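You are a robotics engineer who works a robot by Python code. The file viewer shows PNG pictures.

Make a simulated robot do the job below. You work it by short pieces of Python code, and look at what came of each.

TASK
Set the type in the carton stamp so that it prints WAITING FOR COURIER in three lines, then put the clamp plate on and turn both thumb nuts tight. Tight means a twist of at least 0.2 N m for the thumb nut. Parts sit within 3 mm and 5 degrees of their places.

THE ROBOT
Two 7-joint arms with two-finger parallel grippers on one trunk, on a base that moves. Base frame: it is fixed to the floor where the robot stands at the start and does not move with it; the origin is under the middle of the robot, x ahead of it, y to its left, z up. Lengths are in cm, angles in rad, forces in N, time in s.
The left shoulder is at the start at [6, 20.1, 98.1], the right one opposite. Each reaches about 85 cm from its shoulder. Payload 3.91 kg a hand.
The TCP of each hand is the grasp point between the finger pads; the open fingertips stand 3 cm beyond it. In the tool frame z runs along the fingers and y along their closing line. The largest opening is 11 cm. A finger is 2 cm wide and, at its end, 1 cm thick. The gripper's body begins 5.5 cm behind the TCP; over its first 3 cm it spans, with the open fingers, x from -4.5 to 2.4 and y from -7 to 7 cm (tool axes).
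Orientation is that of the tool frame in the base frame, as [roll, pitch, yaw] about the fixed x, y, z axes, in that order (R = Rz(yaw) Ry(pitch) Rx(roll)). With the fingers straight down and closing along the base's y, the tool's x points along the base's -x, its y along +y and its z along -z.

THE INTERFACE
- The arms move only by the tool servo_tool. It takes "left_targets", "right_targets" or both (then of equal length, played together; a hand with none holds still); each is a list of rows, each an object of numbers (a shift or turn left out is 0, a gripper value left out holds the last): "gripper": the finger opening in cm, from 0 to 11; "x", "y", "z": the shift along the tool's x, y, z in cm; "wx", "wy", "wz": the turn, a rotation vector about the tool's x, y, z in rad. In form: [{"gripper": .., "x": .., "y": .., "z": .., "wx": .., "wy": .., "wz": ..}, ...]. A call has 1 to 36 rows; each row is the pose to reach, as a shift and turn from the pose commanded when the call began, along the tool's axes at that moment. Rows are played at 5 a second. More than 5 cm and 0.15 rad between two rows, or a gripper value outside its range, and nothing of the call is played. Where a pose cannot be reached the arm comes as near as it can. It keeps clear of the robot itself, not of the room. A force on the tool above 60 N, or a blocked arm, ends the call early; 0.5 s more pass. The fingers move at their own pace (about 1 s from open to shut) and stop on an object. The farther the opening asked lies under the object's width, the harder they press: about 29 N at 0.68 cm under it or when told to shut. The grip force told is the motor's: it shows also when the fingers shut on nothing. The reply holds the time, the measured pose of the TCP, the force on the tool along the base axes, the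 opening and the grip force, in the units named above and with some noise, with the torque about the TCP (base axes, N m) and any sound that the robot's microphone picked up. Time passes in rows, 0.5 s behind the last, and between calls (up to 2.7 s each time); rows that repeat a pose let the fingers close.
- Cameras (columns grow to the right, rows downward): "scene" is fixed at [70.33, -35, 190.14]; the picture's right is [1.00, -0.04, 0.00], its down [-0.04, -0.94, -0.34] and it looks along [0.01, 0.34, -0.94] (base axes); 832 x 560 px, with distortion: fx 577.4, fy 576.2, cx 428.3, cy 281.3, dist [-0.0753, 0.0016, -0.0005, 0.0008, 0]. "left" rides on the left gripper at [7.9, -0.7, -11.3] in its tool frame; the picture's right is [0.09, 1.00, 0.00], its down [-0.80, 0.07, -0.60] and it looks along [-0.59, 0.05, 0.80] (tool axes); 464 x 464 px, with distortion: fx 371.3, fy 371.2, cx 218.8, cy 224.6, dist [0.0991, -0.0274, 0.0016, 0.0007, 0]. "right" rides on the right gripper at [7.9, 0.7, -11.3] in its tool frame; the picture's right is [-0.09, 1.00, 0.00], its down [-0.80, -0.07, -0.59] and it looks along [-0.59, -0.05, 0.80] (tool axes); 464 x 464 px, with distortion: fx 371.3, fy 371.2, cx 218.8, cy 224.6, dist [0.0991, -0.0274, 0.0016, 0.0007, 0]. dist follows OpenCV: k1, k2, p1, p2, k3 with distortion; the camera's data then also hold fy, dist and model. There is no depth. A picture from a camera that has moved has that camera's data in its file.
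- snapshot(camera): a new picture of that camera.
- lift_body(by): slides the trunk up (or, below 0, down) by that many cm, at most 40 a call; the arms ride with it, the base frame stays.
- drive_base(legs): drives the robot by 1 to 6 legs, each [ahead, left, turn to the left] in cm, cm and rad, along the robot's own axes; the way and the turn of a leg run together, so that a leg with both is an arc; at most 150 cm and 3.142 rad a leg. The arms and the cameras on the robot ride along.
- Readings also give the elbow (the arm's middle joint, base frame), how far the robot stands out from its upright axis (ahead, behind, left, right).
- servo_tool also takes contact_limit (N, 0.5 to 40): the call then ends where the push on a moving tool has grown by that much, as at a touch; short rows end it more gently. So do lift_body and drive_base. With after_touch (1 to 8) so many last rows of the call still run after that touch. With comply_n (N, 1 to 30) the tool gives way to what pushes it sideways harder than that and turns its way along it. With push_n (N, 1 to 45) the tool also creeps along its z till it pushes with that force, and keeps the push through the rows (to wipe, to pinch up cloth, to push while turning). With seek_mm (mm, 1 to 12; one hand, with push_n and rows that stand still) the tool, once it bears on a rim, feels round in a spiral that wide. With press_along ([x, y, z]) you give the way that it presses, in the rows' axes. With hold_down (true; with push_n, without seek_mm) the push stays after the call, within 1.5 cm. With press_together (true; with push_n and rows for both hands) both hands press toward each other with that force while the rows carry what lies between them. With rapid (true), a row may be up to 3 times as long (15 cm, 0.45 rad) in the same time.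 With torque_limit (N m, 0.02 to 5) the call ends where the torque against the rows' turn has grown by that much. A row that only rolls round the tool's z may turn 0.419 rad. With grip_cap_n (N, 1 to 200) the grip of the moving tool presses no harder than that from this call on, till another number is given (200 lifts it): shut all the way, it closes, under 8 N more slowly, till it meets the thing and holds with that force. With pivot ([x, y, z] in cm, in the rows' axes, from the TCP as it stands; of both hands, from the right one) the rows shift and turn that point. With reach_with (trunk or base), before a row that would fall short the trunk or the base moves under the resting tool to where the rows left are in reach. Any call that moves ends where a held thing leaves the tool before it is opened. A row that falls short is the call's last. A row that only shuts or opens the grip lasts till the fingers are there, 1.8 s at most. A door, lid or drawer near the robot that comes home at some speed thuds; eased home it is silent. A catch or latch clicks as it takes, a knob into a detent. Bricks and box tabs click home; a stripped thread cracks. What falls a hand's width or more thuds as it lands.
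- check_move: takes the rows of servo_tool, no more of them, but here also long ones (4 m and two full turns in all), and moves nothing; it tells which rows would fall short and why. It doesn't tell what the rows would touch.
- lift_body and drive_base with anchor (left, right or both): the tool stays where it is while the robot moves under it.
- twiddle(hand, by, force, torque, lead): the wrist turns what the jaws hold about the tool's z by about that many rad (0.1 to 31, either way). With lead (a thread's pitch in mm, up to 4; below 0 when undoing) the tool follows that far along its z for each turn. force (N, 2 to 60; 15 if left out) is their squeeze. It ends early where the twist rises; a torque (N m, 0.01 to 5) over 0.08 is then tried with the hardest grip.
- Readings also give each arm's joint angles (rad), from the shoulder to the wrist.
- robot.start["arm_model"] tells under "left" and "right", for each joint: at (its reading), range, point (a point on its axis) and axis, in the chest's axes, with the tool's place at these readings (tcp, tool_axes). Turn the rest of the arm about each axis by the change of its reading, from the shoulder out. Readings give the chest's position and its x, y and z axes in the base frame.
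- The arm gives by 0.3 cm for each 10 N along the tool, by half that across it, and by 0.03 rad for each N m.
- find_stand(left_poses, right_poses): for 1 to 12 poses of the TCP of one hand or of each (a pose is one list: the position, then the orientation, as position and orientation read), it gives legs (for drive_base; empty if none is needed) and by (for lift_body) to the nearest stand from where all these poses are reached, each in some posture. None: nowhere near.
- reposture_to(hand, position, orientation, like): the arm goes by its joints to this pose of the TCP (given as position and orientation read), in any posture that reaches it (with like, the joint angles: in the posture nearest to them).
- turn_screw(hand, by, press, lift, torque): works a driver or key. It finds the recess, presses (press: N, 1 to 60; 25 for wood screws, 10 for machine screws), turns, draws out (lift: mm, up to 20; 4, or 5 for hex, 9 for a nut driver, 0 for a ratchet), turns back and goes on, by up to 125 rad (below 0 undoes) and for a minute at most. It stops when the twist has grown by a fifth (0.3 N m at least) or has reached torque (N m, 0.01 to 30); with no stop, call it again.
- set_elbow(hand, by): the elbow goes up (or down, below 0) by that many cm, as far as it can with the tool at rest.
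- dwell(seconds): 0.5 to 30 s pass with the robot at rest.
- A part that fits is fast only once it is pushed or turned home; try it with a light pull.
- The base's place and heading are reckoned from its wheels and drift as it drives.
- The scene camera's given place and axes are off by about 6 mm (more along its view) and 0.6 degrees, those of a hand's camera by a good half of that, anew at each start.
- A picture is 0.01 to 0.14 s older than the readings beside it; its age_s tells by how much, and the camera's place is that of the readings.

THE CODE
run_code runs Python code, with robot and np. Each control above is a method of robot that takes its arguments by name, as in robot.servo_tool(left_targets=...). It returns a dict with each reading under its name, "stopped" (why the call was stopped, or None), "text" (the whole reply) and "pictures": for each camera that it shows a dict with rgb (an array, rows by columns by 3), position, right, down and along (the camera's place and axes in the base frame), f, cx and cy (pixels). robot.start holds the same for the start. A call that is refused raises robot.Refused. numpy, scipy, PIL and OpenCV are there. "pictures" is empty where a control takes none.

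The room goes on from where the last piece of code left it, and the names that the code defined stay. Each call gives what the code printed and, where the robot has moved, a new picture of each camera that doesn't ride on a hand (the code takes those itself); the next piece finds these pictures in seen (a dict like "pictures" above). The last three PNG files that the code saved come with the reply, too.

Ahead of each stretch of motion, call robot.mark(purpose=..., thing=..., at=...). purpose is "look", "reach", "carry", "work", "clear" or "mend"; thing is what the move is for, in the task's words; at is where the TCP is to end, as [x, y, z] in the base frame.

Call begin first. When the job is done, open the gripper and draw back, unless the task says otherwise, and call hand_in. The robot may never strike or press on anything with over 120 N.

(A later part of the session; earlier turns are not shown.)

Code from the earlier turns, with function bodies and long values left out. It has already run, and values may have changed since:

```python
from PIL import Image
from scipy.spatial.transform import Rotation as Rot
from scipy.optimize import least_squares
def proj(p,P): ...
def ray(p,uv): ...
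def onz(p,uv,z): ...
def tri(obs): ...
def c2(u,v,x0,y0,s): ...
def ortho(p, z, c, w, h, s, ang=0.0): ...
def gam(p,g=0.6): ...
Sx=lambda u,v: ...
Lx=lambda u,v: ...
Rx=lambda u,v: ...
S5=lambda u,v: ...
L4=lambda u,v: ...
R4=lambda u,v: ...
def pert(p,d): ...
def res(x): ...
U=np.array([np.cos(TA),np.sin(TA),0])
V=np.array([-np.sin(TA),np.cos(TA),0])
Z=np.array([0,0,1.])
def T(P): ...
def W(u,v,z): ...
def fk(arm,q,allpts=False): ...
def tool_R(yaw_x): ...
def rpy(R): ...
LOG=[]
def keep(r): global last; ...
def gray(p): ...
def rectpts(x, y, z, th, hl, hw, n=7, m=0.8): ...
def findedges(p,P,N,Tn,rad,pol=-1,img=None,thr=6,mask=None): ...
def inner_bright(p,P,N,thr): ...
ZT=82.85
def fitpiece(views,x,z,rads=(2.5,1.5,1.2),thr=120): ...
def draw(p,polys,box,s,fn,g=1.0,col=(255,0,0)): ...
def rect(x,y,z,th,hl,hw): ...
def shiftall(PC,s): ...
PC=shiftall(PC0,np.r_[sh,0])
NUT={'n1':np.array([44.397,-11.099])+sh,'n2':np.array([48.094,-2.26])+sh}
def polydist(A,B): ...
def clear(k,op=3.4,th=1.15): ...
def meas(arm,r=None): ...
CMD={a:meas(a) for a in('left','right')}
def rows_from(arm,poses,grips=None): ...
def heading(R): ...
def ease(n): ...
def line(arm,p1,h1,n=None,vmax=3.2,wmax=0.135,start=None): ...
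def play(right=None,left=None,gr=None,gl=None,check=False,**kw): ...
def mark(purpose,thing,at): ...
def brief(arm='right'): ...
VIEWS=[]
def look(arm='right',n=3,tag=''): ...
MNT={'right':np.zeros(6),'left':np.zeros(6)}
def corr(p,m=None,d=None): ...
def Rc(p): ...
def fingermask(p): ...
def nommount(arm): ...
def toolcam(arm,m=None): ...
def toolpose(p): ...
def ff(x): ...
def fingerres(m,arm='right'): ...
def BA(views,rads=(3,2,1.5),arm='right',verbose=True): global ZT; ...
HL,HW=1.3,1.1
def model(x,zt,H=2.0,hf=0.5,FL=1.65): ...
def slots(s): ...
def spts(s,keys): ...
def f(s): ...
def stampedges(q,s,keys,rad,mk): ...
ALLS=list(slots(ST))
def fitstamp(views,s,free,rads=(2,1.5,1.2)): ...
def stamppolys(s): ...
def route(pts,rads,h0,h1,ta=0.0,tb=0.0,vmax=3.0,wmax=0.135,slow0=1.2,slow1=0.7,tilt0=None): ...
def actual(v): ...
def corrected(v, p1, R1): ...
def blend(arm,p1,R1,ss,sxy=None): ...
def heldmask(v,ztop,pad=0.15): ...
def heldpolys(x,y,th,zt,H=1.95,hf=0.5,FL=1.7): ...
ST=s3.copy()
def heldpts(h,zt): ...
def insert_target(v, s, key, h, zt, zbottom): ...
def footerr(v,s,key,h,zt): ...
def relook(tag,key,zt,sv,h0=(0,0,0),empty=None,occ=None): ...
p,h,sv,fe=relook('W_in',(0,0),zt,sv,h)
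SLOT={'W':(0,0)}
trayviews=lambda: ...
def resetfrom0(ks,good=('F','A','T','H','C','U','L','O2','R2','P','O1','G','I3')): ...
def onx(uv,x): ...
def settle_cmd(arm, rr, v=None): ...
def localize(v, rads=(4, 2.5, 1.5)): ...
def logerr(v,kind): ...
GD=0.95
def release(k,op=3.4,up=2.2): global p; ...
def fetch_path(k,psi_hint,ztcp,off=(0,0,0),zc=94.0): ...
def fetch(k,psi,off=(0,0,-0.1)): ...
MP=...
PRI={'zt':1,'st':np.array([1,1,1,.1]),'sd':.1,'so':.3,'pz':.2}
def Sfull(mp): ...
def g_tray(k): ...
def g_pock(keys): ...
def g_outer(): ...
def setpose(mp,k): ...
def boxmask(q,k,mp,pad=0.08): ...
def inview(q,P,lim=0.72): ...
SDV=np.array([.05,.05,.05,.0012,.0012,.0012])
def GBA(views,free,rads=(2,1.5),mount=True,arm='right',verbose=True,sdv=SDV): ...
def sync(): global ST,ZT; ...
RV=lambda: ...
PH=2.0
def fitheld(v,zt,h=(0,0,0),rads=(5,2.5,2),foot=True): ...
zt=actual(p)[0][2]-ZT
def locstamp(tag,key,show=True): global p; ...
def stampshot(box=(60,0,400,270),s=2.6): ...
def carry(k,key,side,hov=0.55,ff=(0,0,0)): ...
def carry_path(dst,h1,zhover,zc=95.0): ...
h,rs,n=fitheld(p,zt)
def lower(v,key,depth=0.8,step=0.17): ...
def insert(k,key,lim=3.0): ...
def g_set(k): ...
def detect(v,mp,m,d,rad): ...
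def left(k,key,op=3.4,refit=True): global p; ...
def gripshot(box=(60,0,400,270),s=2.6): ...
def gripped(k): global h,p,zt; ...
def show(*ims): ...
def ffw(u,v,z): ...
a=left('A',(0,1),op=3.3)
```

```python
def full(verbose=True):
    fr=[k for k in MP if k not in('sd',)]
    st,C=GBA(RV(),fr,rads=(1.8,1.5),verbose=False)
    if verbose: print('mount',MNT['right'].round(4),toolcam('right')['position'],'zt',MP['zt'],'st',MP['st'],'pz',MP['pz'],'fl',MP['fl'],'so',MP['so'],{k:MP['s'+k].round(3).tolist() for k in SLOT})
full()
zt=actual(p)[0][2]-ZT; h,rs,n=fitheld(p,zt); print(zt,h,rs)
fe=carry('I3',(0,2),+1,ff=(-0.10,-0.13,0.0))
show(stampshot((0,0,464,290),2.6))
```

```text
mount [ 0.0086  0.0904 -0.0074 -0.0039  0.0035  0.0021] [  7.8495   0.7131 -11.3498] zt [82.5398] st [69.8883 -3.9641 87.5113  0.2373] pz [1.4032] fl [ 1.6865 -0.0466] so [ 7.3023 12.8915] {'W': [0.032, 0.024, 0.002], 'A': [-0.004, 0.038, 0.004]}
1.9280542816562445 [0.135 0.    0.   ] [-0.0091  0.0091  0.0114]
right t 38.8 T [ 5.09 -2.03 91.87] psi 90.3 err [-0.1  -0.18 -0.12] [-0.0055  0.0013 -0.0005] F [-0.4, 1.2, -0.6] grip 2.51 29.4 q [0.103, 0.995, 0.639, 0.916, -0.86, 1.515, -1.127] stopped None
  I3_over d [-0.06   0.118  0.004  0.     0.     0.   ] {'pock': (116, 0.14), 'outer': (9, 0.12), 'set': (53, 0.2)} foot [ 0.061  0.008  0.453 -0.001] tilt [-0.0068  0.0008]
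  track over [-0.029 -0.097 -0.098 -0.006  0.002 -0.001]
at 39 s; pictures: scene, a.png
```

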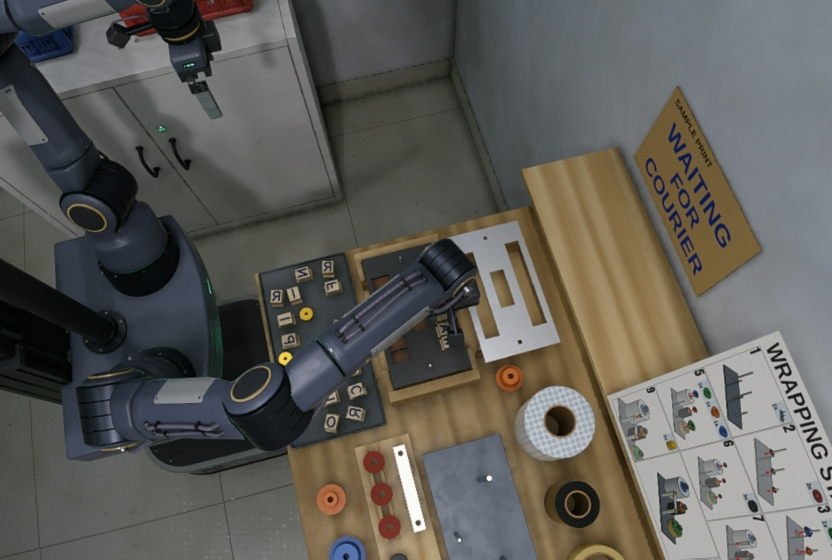

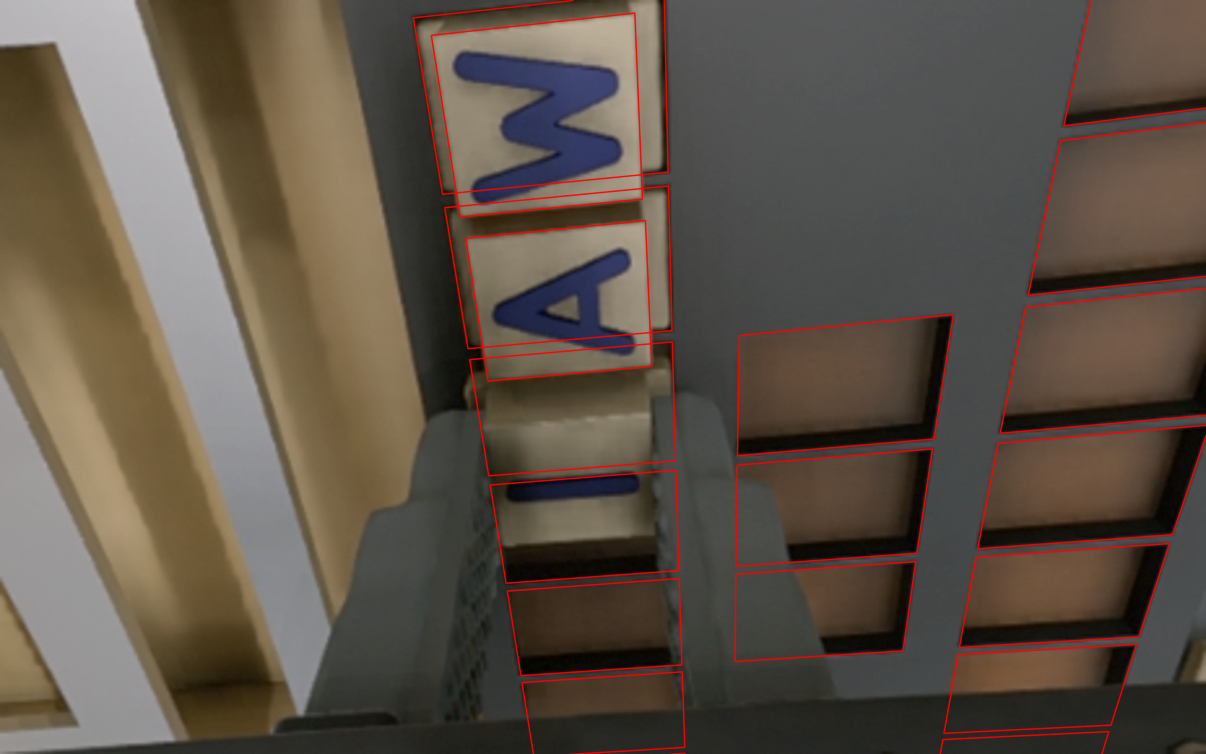

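```python
def lower(v,key,depth=0.8,step=0.17,gain=0.8):
    fe=footerr(v,ST,key,h,zt)[0]; z0=fe[2]; zs=[]; z=z0
    while z>0.6: z=max(0.45,z-0.45); zs.append(z)
    if z>0.3: z=z-0.18; zs.append(z)
    elif not zs: zs.append(z)
    n=int(np.ceil((z+depth)/step)); zs+=list(np.linspace(z,-depth,n+1)[1:])
    p0,R0_=CMD['right']; dy=-0.6*fe[3] if abs(fe[3])>0.005 else 0
    return [(p0-gain*(fe[0]*U+fe[1]*V)+(z-z0)*Z,Rot.from_rotvec([0,0,dy]).as_matrix()@R0_) for z in zs]
fe=insert('I3',(0,2))
show(stampshot((0,0,464,290),2.2))
```

```text
stopped in row 5 (righ [-0.2, -0.2, 0.6] [-0.01, 0.0, -0.04]
  I3_in d [ 0.078  0.032 -0.118 -0.001 -0.003 -0.   ] {'pock': (113, 0.16), 'outer': (9, 0.1), 'set': (53, 0.19)} foot [-0.018  0.069  0.14  -0.002] tilt [-0.007   0.0015]
  track in [-0.057 -0.029 -0.04  -0.006  0.003 -0.002]
at 40 s; pictures: scene, a.png
```

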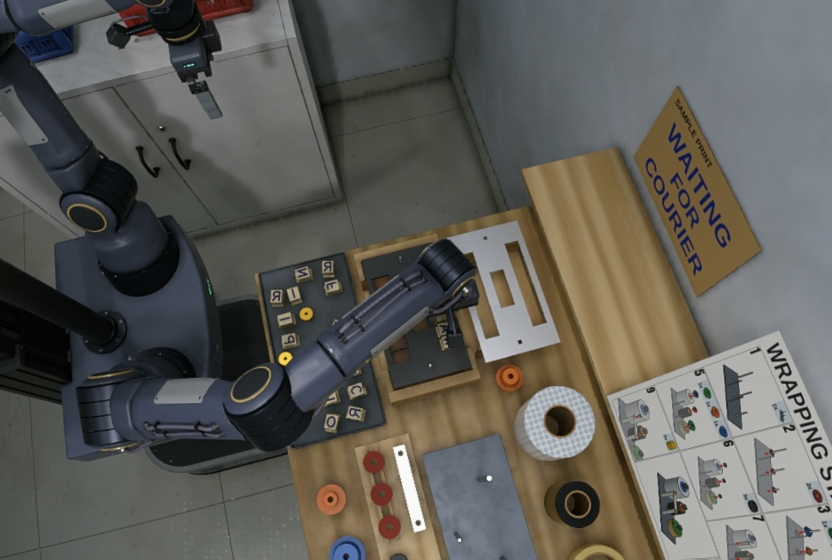

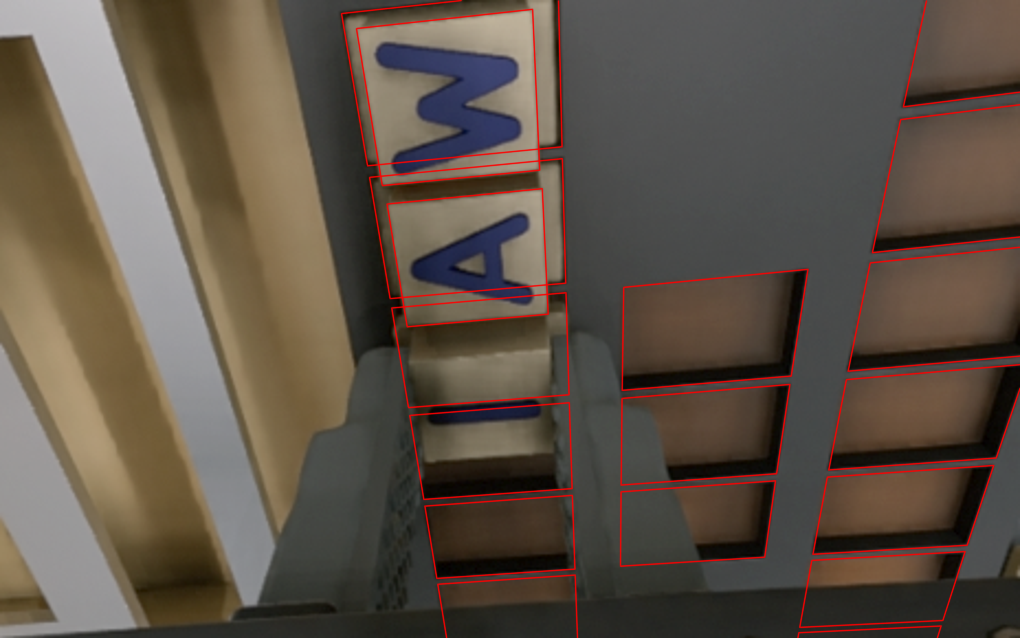

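```python
def lower(v,key,depth=0.8,step=0.17,gain=0.85,drift=(0,0)):
    fe=footerr(v,ST,key,h,zt)[0]; z0=fe[2]; zs=[]; z=z0
    while z>0.6: z=max(0.45,z-0.45); zs.append(z)
    if z>0.3: z=z-0.18; zs.append(z)
    elif not zs: zs.append(z)
    n=int(np.ceil((z+depth)/step)); zs+=list(np.linspace(z,-depth,n+1)[1:])
    p0,R0_=CMD['right']; dy=-0.6*fe[3] if abs(fe[3])>0.005 else 0
    return [(p0-(gain*fe[0]+drift[0])*U-(gain*fe[1]+drift[1])*V+(z-z0)*Z,Rot.from_rotvec([0,0,dy]).as_matrix()@R0_) for z in zs]
def insert(k,key,lim=3.0,**kw):
    rr=lower(p,key,**kw); mark('carry','type '+k[0],rr[-1][0]+0.2*Z); c0=CMD['right'][0]
    r=play(rr,contact_limit=lim); print('  ',r['stopped'] and r['stopped'][:22],r['right_force'],r['right_torque'],'shift',(T(rr[0][0])-T(c0))[0,:2].round(3))
    fe=locstamp(k+'_in',key)
    if r['stopped']:
        CMD['right']=(np.r_[rr[-1][0][:2],(meas('right')[0][2]+toolpose(p)[0][2]+2*actual(p)[0][2])/4],rr[-1][1]); p['cmd']=CMD['right']
    logerr(p,'in'); return fe
fe=insert('I3',(0,2),gain=1.0)
show(stampshot((0,0,464,290),2.2))
```

```text
stopped in row 4 (righ [0.4, -1.3, -1.4] [-0.07, -0.01, -0.02] shift [ 0.018 -0.069]
  I3_in d [ 0.161 -0.128  0.115 -0.    -0.002 -0.001] {'pock': (110, 0.14), 'outer': (10, 0.03), 'set': (52, 0.15)} foot [ 0.028  0.015  0.044 -0.001] tilt [-0.0097  0.0024]
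  track in [-0.022 -0.005  0.029 -0.009  0.005 -0.001]
at 42 s; pictures: scene, a.png
```

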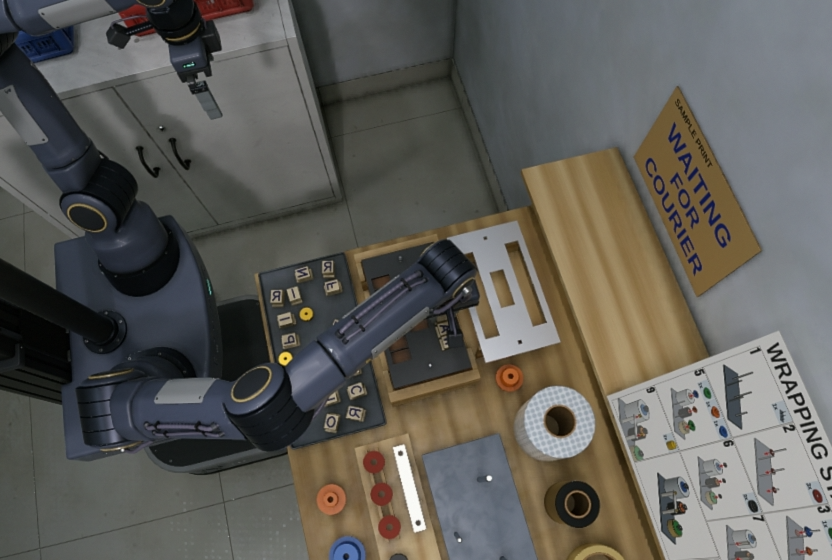

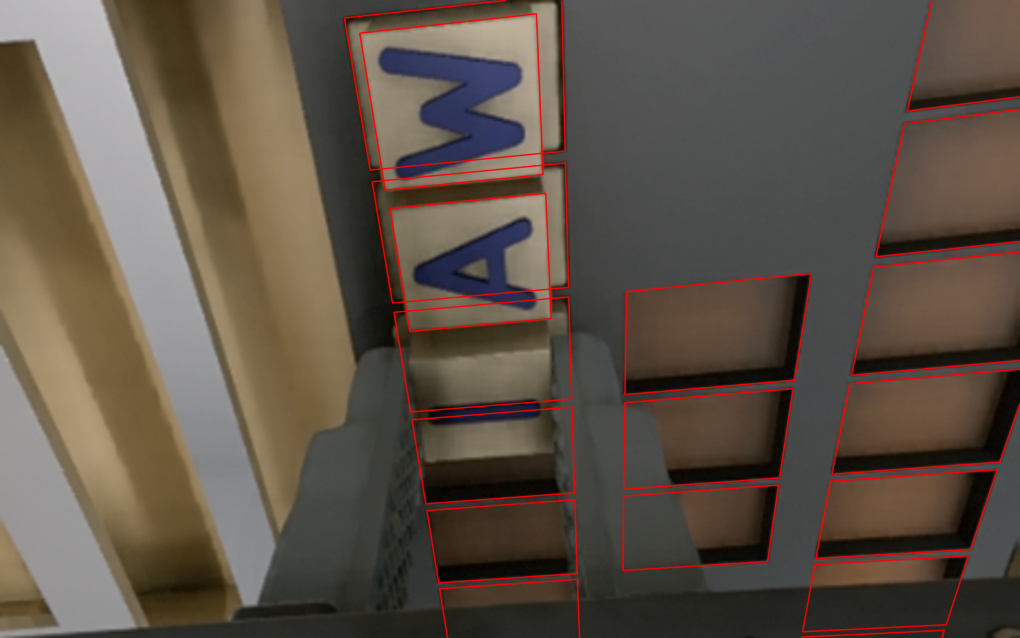

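```python
print(fitheld(p,zt,foot=False),[ (l['right_grip_width'],l['right_finger_force']) for l in LOG[-5:]])
pgI=[v for v in VIEWS if v['tag']=='I3_grip'][0]
def heldshot(v,s=7,lines=True):
    tc=toolcam('right'); tc['rgb']=v['rgb']; return draw(tc,heldpolys(*h,zt,2.0,.6,1.7) if lines else [],(165,110,275,225),s,None,0.6)
show(heldshot(pgI),heldshot(p))
q=corr(p,None,p['d'])
Image.fromarray(np.hstack([draw(q,[],(165,110,275,225),8,None,0.55),draw(q,stamppolys(ST)[:4],(165,110,275,225),8,None,0.55)])).save('b.png')
```

```text
(array([0.1433, 0.    , 0.    ]), array([nan,  0., nan]), np.int64(11)) [(3.29, 0.0), (2.51, 28.7), (2.51, 29.4), (2.51, 28.7), (2.51, 29.2)]
at 42 s; pictures: a.png, b.png
```

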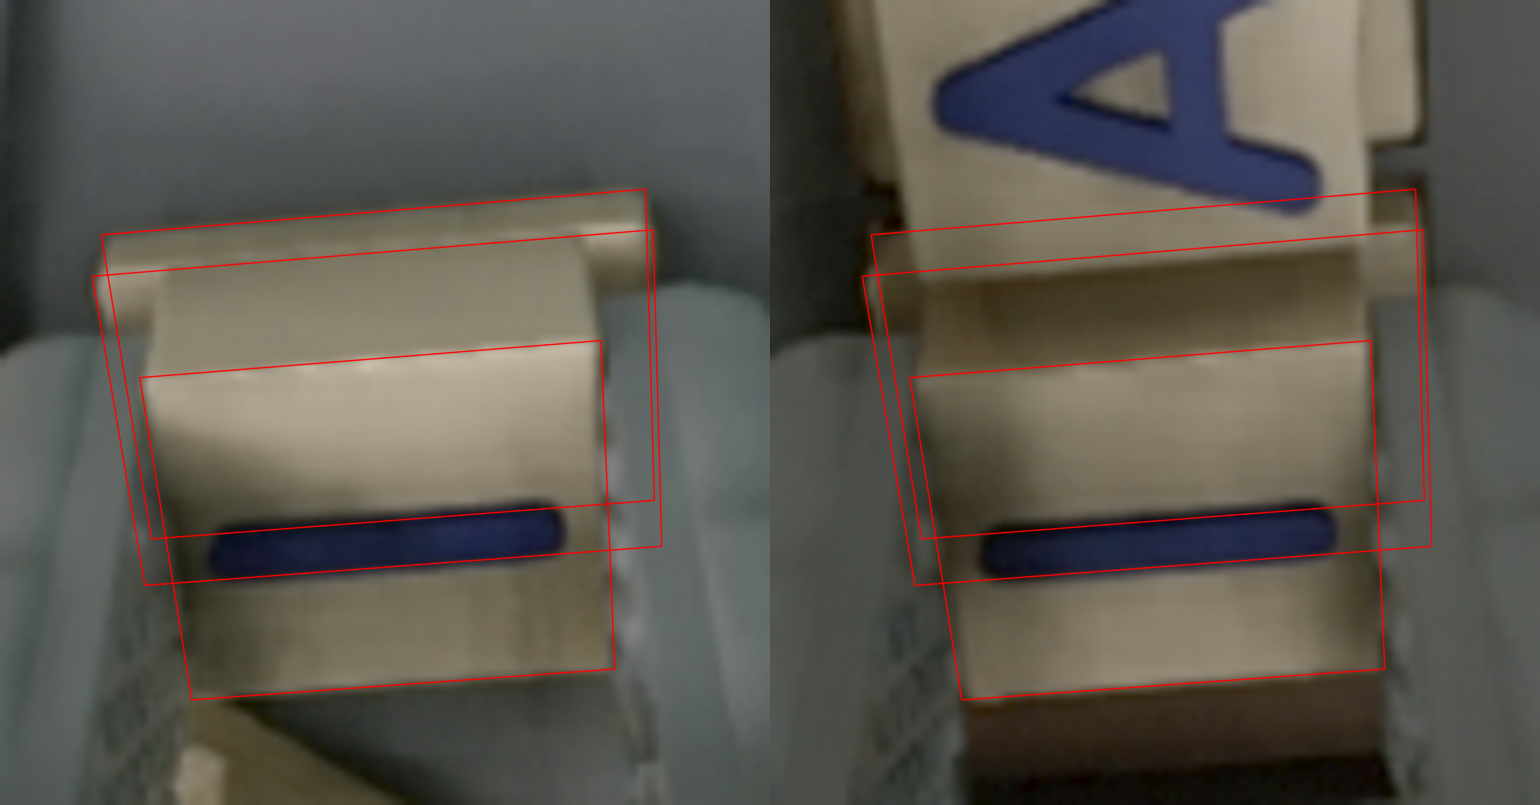

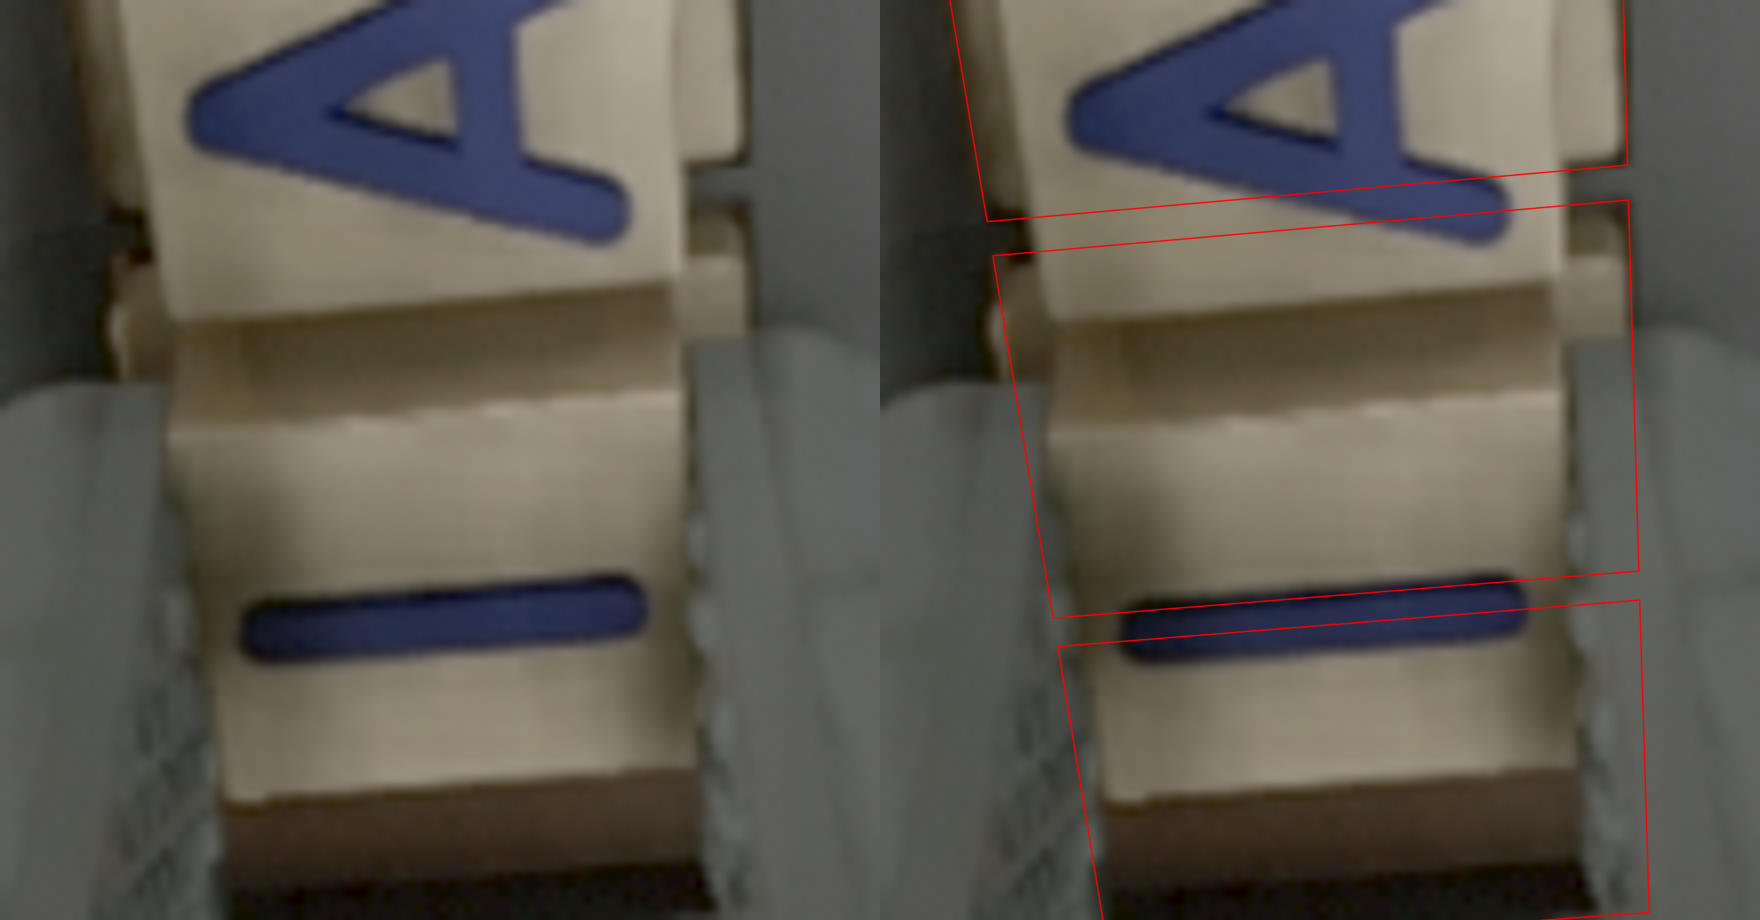

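```python
def seek(k,key,mm=1.5,push=6):
    p0,R0_=CMD['right']; mark('carry','type '+k[0],p0-0.65*Z)
    r=keep(robot.servo_tool(right_targets=[dict(x=0.,y=0.,z=0.)]*3,push_n=push,seek_mm=mm)); print('  ',r['clock'],r['stopped'],r['right_force'],r['right_torque'],[k_ for k_ in r if k_ not in LOG[1]])
    fe=locstamp(k+'_seek',key); return r,fe
r,fe=seek('I3',(0,2))
print(r['text']); logerr(p,'seek')
show(stampshot((0,0,464,290),2.2))
```

```text
58.8 None [-1.7, 0.1, 6.1] [0.05, 0.02, 0.04] ['left_mean force', 'right_mean force', 'the right tool went since the first touch', 'pictures']
  I3_seek d [ 0.059 -0.07  -0.092 -0.002 -0.001 -0.002] {'pock': (92, 0.18), 'outer': (9, 0.16), 'set': (44, 0.15)} foot [ 0.054  0.006 -0.543 -0.011] tilt [-0.0039 -0.002 ]
clock: 58.8
left_position: [37.14, 28.07, 116.02]
left_orientation: [-3.142, -0.001, -2.908]
left_force: [0.7, 0.0, 0.1]
left_mean force: [0.01, -0.01, -0.02]
left_torque: [0.0, -0.01, 0.0]
left_grip_width: 11.01
left_finger_force: 0.1
left_joint angles: [-0.286, -0.07, 0.01, 1.501, -0.344, 1.803, 0.232]
left_elbow: [6.57, 27.92, 129.42]
right_position: [74.86, -5.23, 90.9]
right_orientation: [-3.141, -0.001, -1.345]
right_force: [-1.7, 0.1, 6.1]
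right_mean force: [-0.45, -1.44, 5.67]
right_torque: [0.05, 0.02, 0.04]
right_grip_width: 2.51
right_finger_force: 28.8
right_joint angles: [0.094, 0.988, 0.583, 0.941, -0.822, 1.468, -1.124]
right_elbow: [50.27, -24.8, 114.61]
right joints allow a turn about the tool's z of: [4.538, -1.92]
the right tool went since the first touch: [0.03, 0.02, -0.01]
trunk travel left (down, up): [-42.5, 16.5]
robot x, y, heading: [10.65, -4.21, 0.233]
stands out: [68.0, 28.7, 39.3, 37.0]
chest position: [10.63, -4.17, 97.95]
chest axes: [[0.9727, 0.2319, -0.0015], [-0.2319, 0.9727, -0.0003], [0.0013, 0.0007, 1.0]]
  track seek [-0.017 -0.032 -0.558 -0.004 -0.001 -0.011]
at 59 s; pictures: scene, a.png
```

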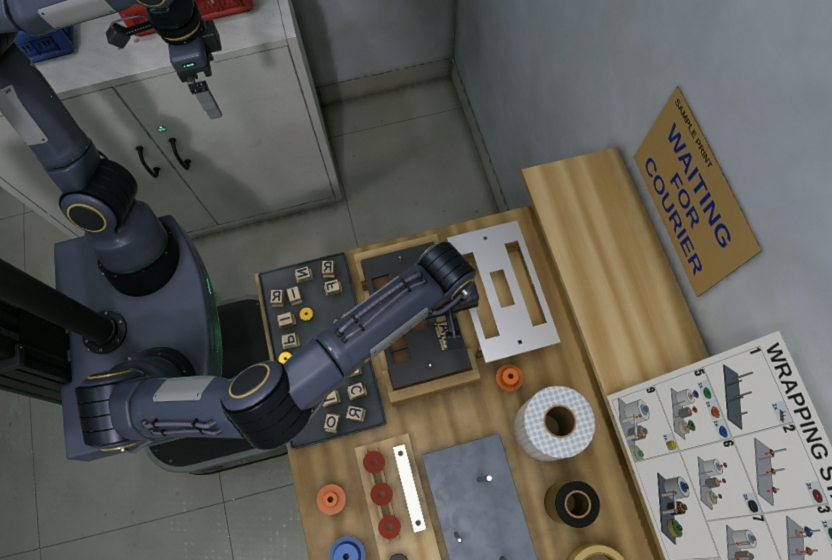

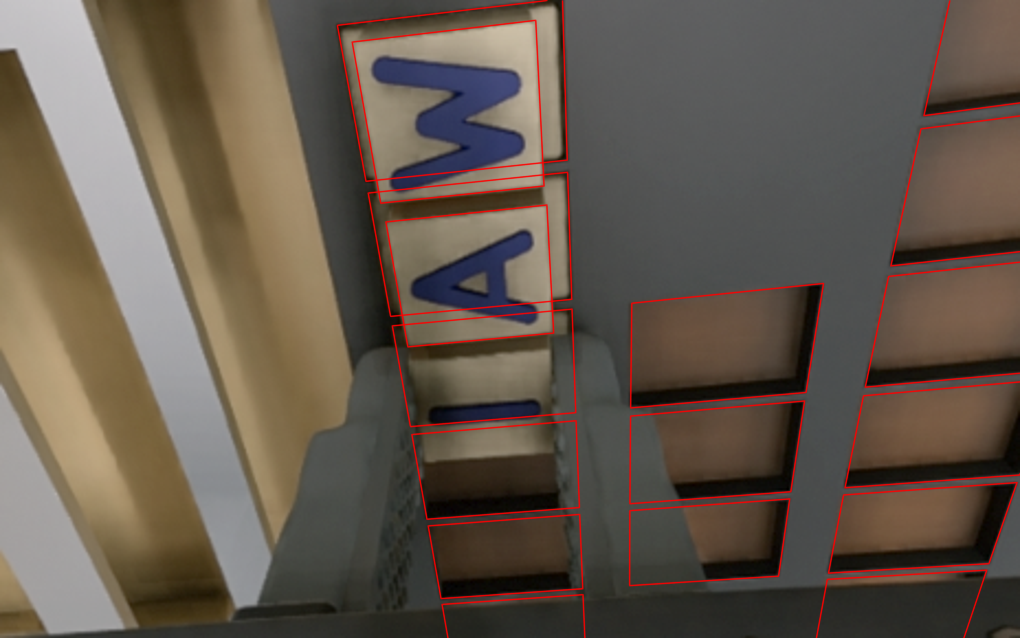

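```python
tp,tR=actual(p); CMD['right']=(np.r_[CMD['right'][0][:2],tp[2]-0.1],CMD['right'][1])
a=left('I3',(0,2),op=3.3)
for v in RV():
    if 'left' in v['tag'] or 'over' in v['tag'] or '_in' in v['tag'] or 'grip' in v['tag']:
        tp,tR=actual(v); e=tp-v['cmd'][0]; w=Rot.from_matrix(tR@v['cmd'][1].T).as_rotvec(); print(v['tag'],np.array([e@U,e@V,e[2],w@U,w@V,w[2]]).round(3),'z read/cam/vis',v['tool'][0][2],toolpose(v)[0][2].round(2),tp[2].round(2))
show(a)
```

```text
left I3 {'pock': (118, 0.18), 'outer': (11, 0.11), 'set': (86, 0.15)} in pocket [ 0.03   0.006 -0.002]
W_hover [ 0.035  0.023  0.149 -0.001  0.002  0.002] z read/cam/vis 87.67 87.55 87.6
W_grip [-0.08  -0.106  0.078 -0.002  0.004  0.001] z read/cam/vis 84.51 84.49 84.44
W_over [-0.125 -0.055  0.289 -0.003  0.001 -0.001] z read/cam/vis 92.83 92.81 92.84
W_over2 [-0.026 -0.141  0.234 -0.003  0.004  0.005] z read/cam/vis 91.72 91.8 91.76
W_in [ 0.022 -0.002  0.093  0.002 -0.     0.001] z read/cam/vis 90.73 90.9 90.82
W_left [-0.039 -0.158  0.004 -0.001 -0.001  0.002] z read/cam/vis 92.83 93.04 93.02
A_grip [-0.116 -0.054 -0.015 -0.003  0.001 -0.   ] z read/cam/vis 84.43 84.41 84.45
A_over [-0.111 -0.071 -0.002 -0.005 -0.003  0.001] z read/cam/vis 91.97 91.95 91.96
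A_in [-0.086 -0.015 -0.01  -0.002  0.001  0.002] z read/cam/vis 90.9 90.8 90.84
A_left [-0.105  0.101 -0.055 -0.001  0.001  0.003] z read/cam/vis 93.15 92.99 92.99
I3_grip [-0.056  0.124 -0.026 -0.006 -0.002  0.   ] z read/cam/vis 84.52 84.52 84.47
I3_over [-0.03  -0.1   -0.097 -0.006  0.002 -0.002] z read/cam/vis 91.87 91.89 91.89
I3_in [-0.058 -0.032 -0.04  -0.006  0.003 -0.002] z read/cam/vis 91.53 91.71 91.58
I3_in [-0.023 -0.007  0.03  -0.009  0.004 -0.002] z read/cam/vis 91.48 91.37 91.48
I3_left [ 0.04  -0.157 -0.094 -0.003  0.001 -0.003] z read/cam/vis 92.89 92.85 92.9
at 61 s; pictures: scene, a.png
```

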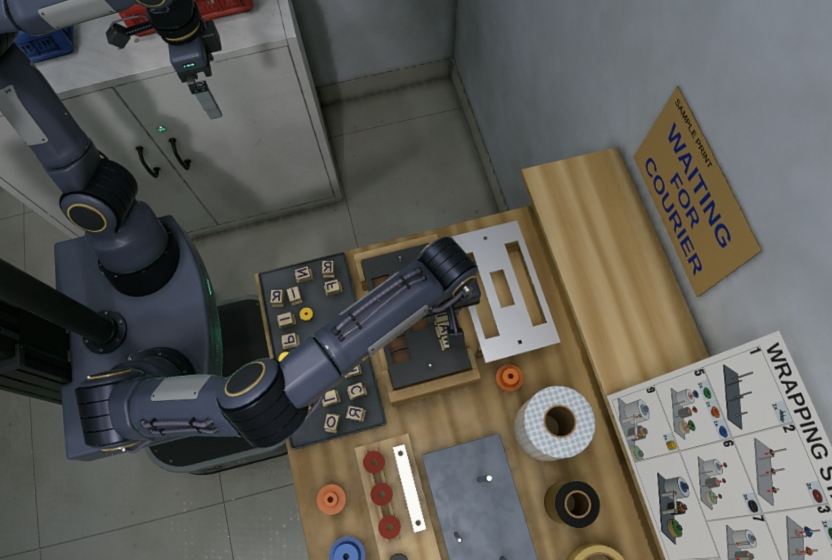

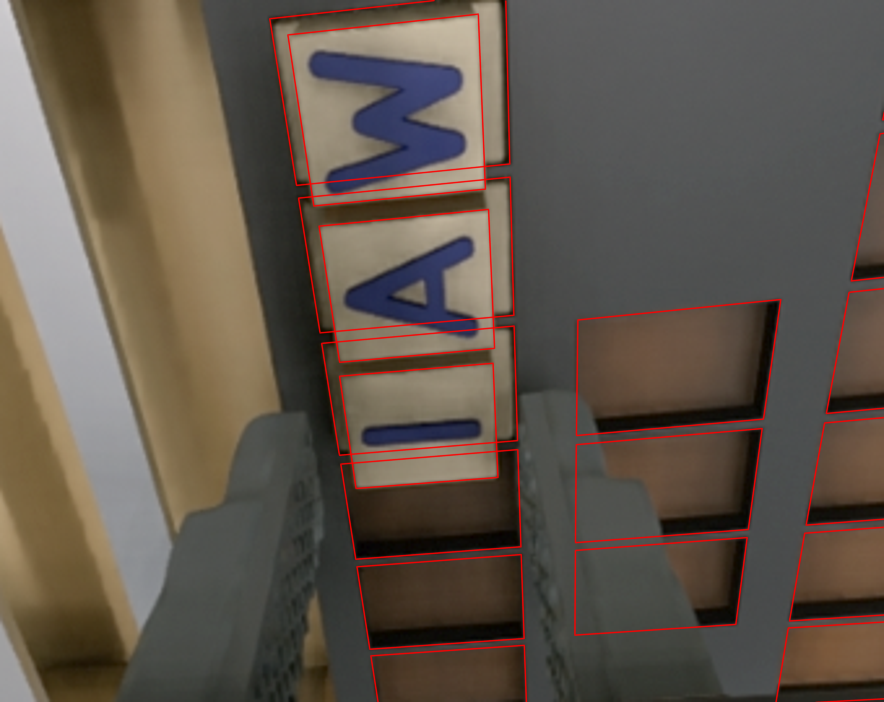

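```python
SDV[:3]=0.07
def gripped(k):
    global p,zt,h
    p=look(tag=k+'_grip'); p['pieces']=[j for j in PC if j not in SLOT and j!=k]; p['occ']=heldmask(p,2.0)
    st,C=GBA([p],[],rads=(5,3,1.5),mount=False,verbose=False); logerr(p,'grip')
    sz=np.sqrt(C[0][2,2]+0.025**2); zs=np.array([actual(p)[0][2],p['tool'][0][2],p['cmd'][0][2]-0.02]); w=1/np.array([sz,0.075,0.08])**2
    zt=(zs@w)/w.sum()-ZT
    h,rs,n=fitheld(p,zt); print('  grip',k,st[0],'d',p['d'].round(3),'zs',(zs-ZT).round(3),'sz',sz.round(3),'zt',round(zt,3),'held',h.round(3),rs.round(3))
    return abs(h[0])<0.35 and abs(rs[0])<0.05 and 2.35<last['right_grip_width']<2.62 and 1.75<zt<2.2
def fetch(k,psi,off=None):
    off=ffw(-0.07,-0.03,0.0) if off is None else off
    rr,h1=fetch_path(k,psi,ZT-GD+3,np.array(off))
    mark('reach','type '+k[0],rr[-1][0])
    rows=rr+[rr[-1]]; g=[None]*len(rr)+[1.5]; assert len(rows)<=36,len(rows)
    r=play(rows,gr=g); brief(); return gripped(k)
ok=fetch('T',55); a=gripshot(); b=a*0
if ok:
    fe=carry('T',(0,3),-1,hov=0.45,ff=(-0.05,-0.08,0.0)); b=stampshot()
show(a,b)
```

```text
right t 64.6 T [-14.34   2.56  84.43] psi 55.7 err [-0.14 -0.18 -0.16] [-0.0052  0.0003 -0.0031] F [0.5, -0.2, 0.1] grip 2.5 28.7 q [0.072, 0.653, 0.469, 1.873, -0.777, 0.965, -0.093] stopped None
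  track grip [-0.09  -0.032 -0.158 -0.006  0.002 -0.001]
  grip T {'top': (67, 0.22)} d [-0.048 -0.089  0.16  -0.001  0.    -0.   ] zs [1.892 1.89  2.03 ] sz 0.027 zt 1.904 held [-0.045  0.     0.   ] [-0.008  0.008  0.004]
right t 69.7 T [ 5.19  0.3  91.66] psi -89.6 err [ 0.06 -0.15 -0.21] [-0.0023  0.0011  0.0009] F [0.0, -1.0, -0.6] grip 2.5 28.7 q [-0.183, 0.946, 0.03, 0.908, -0.377, 1.375, 1.855] stopped None
  T_over d [ 0.105  0.027  0.114 -0.     0.    -0.   ] {'pock': (110, 0.1), 'outer': (10, 0.16), 'set': (16, 0.28)} foot [ 0.113 -0.078  0.277  0.004] tilt [-0.0011  0.0005]
  track over [ 0.066 -0.154 -0.173 -0.001  0.001  0.004]
at 70 s; pictures: scene, a.png
```

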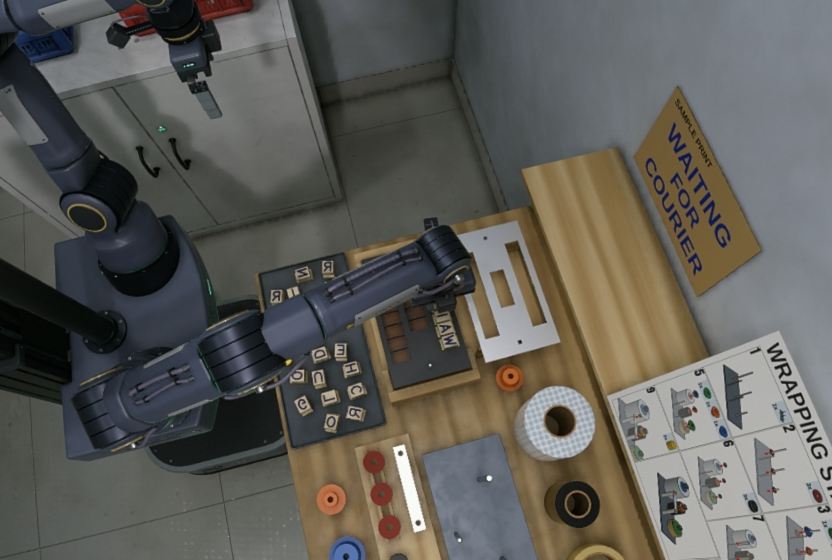

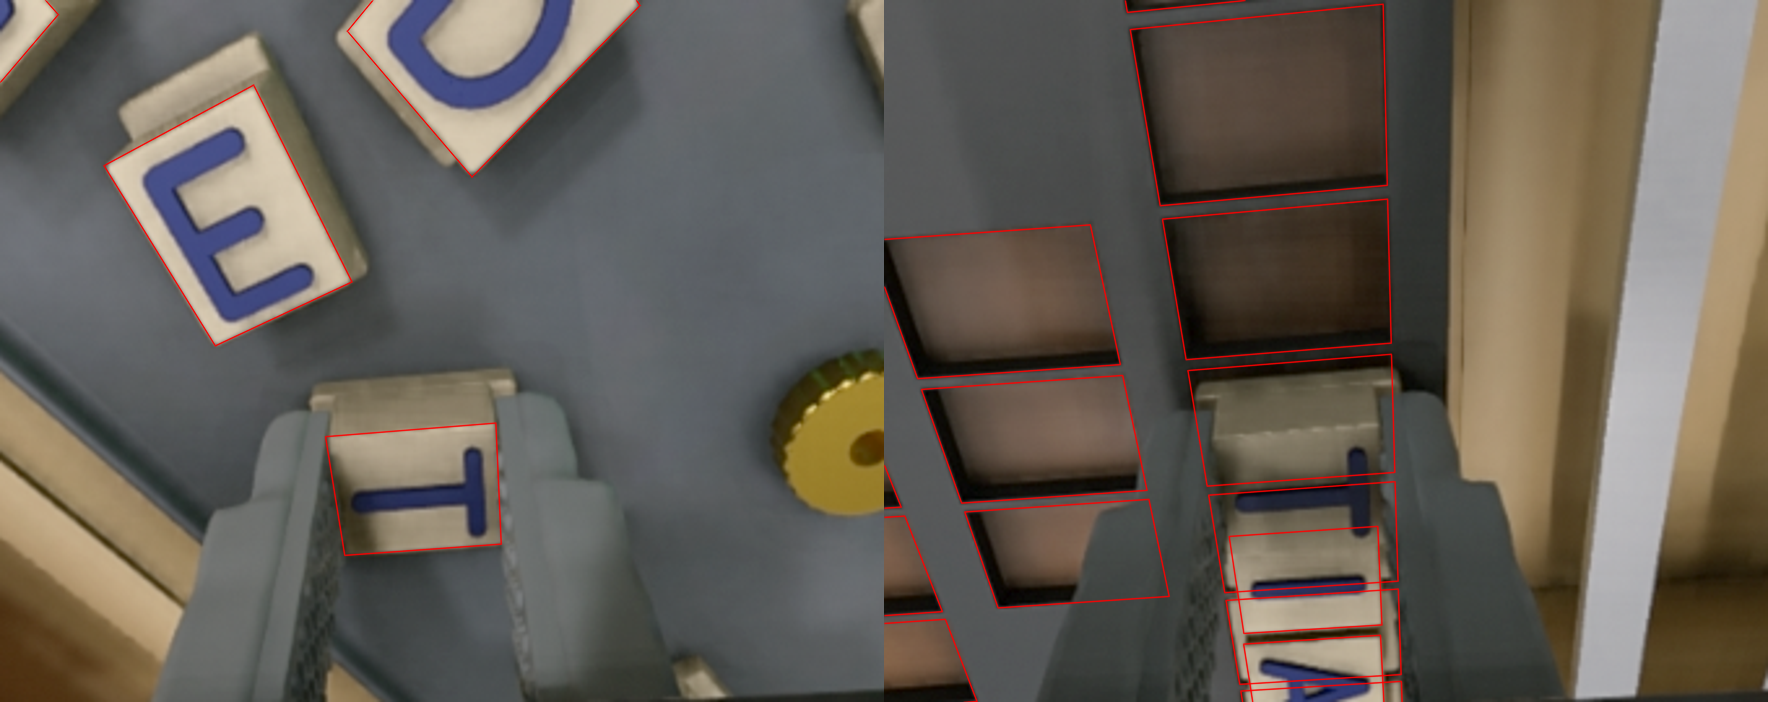

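```python
fe=insert('T',(0,3),lim=4.0,gain=0.9,drift=(0,0.01))
show(stampshot())
```

```text
stopped in row 8 (righ [0.7, 1.6, 0.1] [0.04, -0.08, -0.04] shift [-0.102  0.06 ]
  T_in d [-0.014 -0.037 -0.008 -0.     0.    -0.   ] {'pock': (94, 0.11), 'outer': (9, 0.08), 'set': (19, 0.11)} foot [-0.037 -0.034 -0.597  0.004] tilt [0.0016 0.0005]
  track in [ 0.016 -0.181 -0.019  0.002  0.     0.004]
at 72 s; pictures: scene, a.png
```

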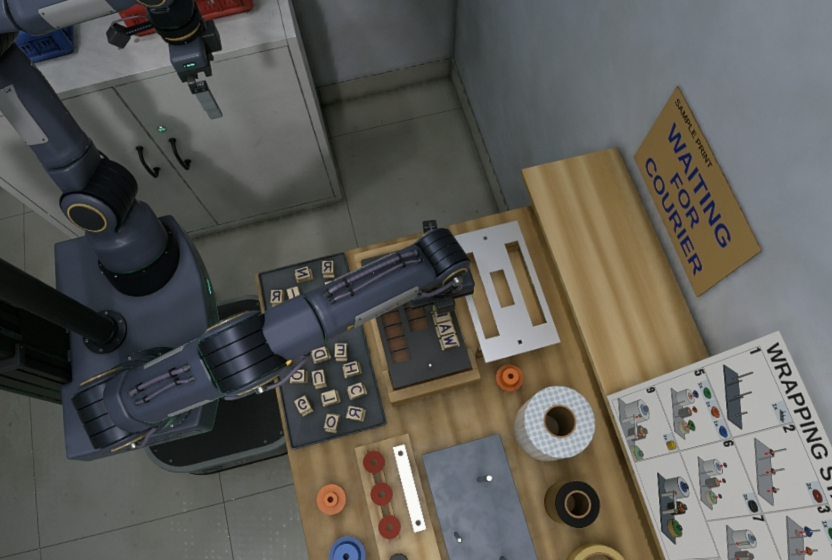

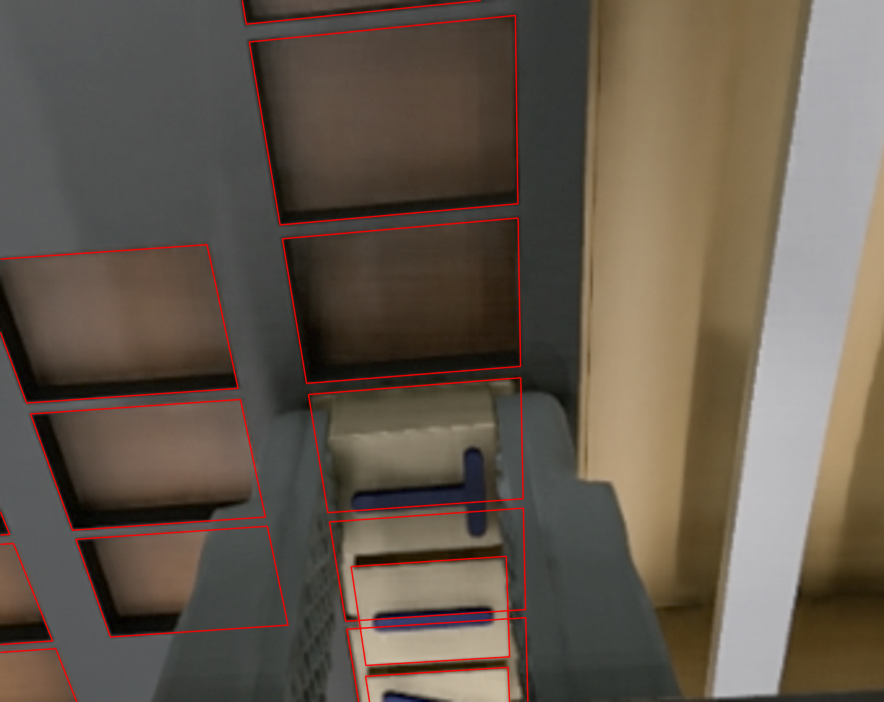

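```python
a=left('T',(0,3),op=3.3)
def circ(c,r,n=36):
    t=np.linspace(0,2*np.pi,n,endpoint=False); N=np.c_[np.cos(t),np.sin(t),0*t]; return np.asarray(c)+r*N,N,np.c_[-np.sin(t),np.cos(t),0*t]
byTag=lambda t:[v for v in VIEWS if v['tag']==t][-1]
def yellow(v): rgb=v['rgb'].astype(float); return (rgb[...,0]+rgb[...,1])/2-rgb[...,2]
def fitnut(views,x,rads=(5,3,2)):
    x=np.array(x,float)
    for rad in rads:
        M=[]
        for v in views:
            q=corr(v,None,v['d']); mk=fingermask(v)
            P,N,Tn=circ(x[:3],x[3]); e,n,ok,w=findedges(q,P,N,Tn,rad,img=yellow(v),thr=8,mask=mk); ok&=inview(q,P)&(((q['position']-P)*N).sum(1)<0); M.append((q,3,e,n,ok))
            P,N,Tn=circ(x[:3],x[4]); e,n,ok,w=findedges(q,P,N,Tn,min(rad,3),pol=1,thr=8,mask=mk); ok&=inview(q,P); M.append((q,4,e,n,ok))
        o=least_squares(lambda x:np.concatenate([((proj(q,circ(x[:3],x[i])[0])-e)*n).sum(1)[ok] for q,i,e,n,ok in M]),x,loss='cauchy',f_scale=0.5); x=o.x
    return x,len(o.fun),np.median(np.abs(o.fun))
vs=[byTag(t) for t in('start','W_mid','W_hover','W_grip','T_grip')]
NF={}
for k in NUT:
    NF[k],n,e=fitnut(vs,np.r_[NUT[k],81.3,1.3,0.3]); print(k,NF[k],T(NF[k][:3]),n,e,'below type top',ZT-NF[k][2])
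v=byTag('T_grip'); b=draw(corr(v,None,v['d']),[circ(x[:3],r)[0] for x in NF.values() for r in x[3:]]+[circ(np.r_[x[:2],ZT-2],x[3])[0] for x in NF.values()],(334,110,464,240),5.4,None,0.7)
show(a,b)
```

```text
left T {'pock': (118, 0.13), 'outer': (11, 0.21), 'set': (94, 0.11)} in pocket [-0.019 -0.018  0.002]
n1 [ 44.5226 -10.8706  81.4465   1.3413   0.28  ] [[-25.7615  -0.5907  81.4465]] 73 0.18507733742186455 below type top 1.0933430237658541
n2 [48.266  -1.9356 81.42    1.2846  0.3277] [[-20.0664   7.246   81.42  ]] 276 0.14145745298610635 below type top 1.119876383038303
at 74 s; pictures: scene, a.png
```

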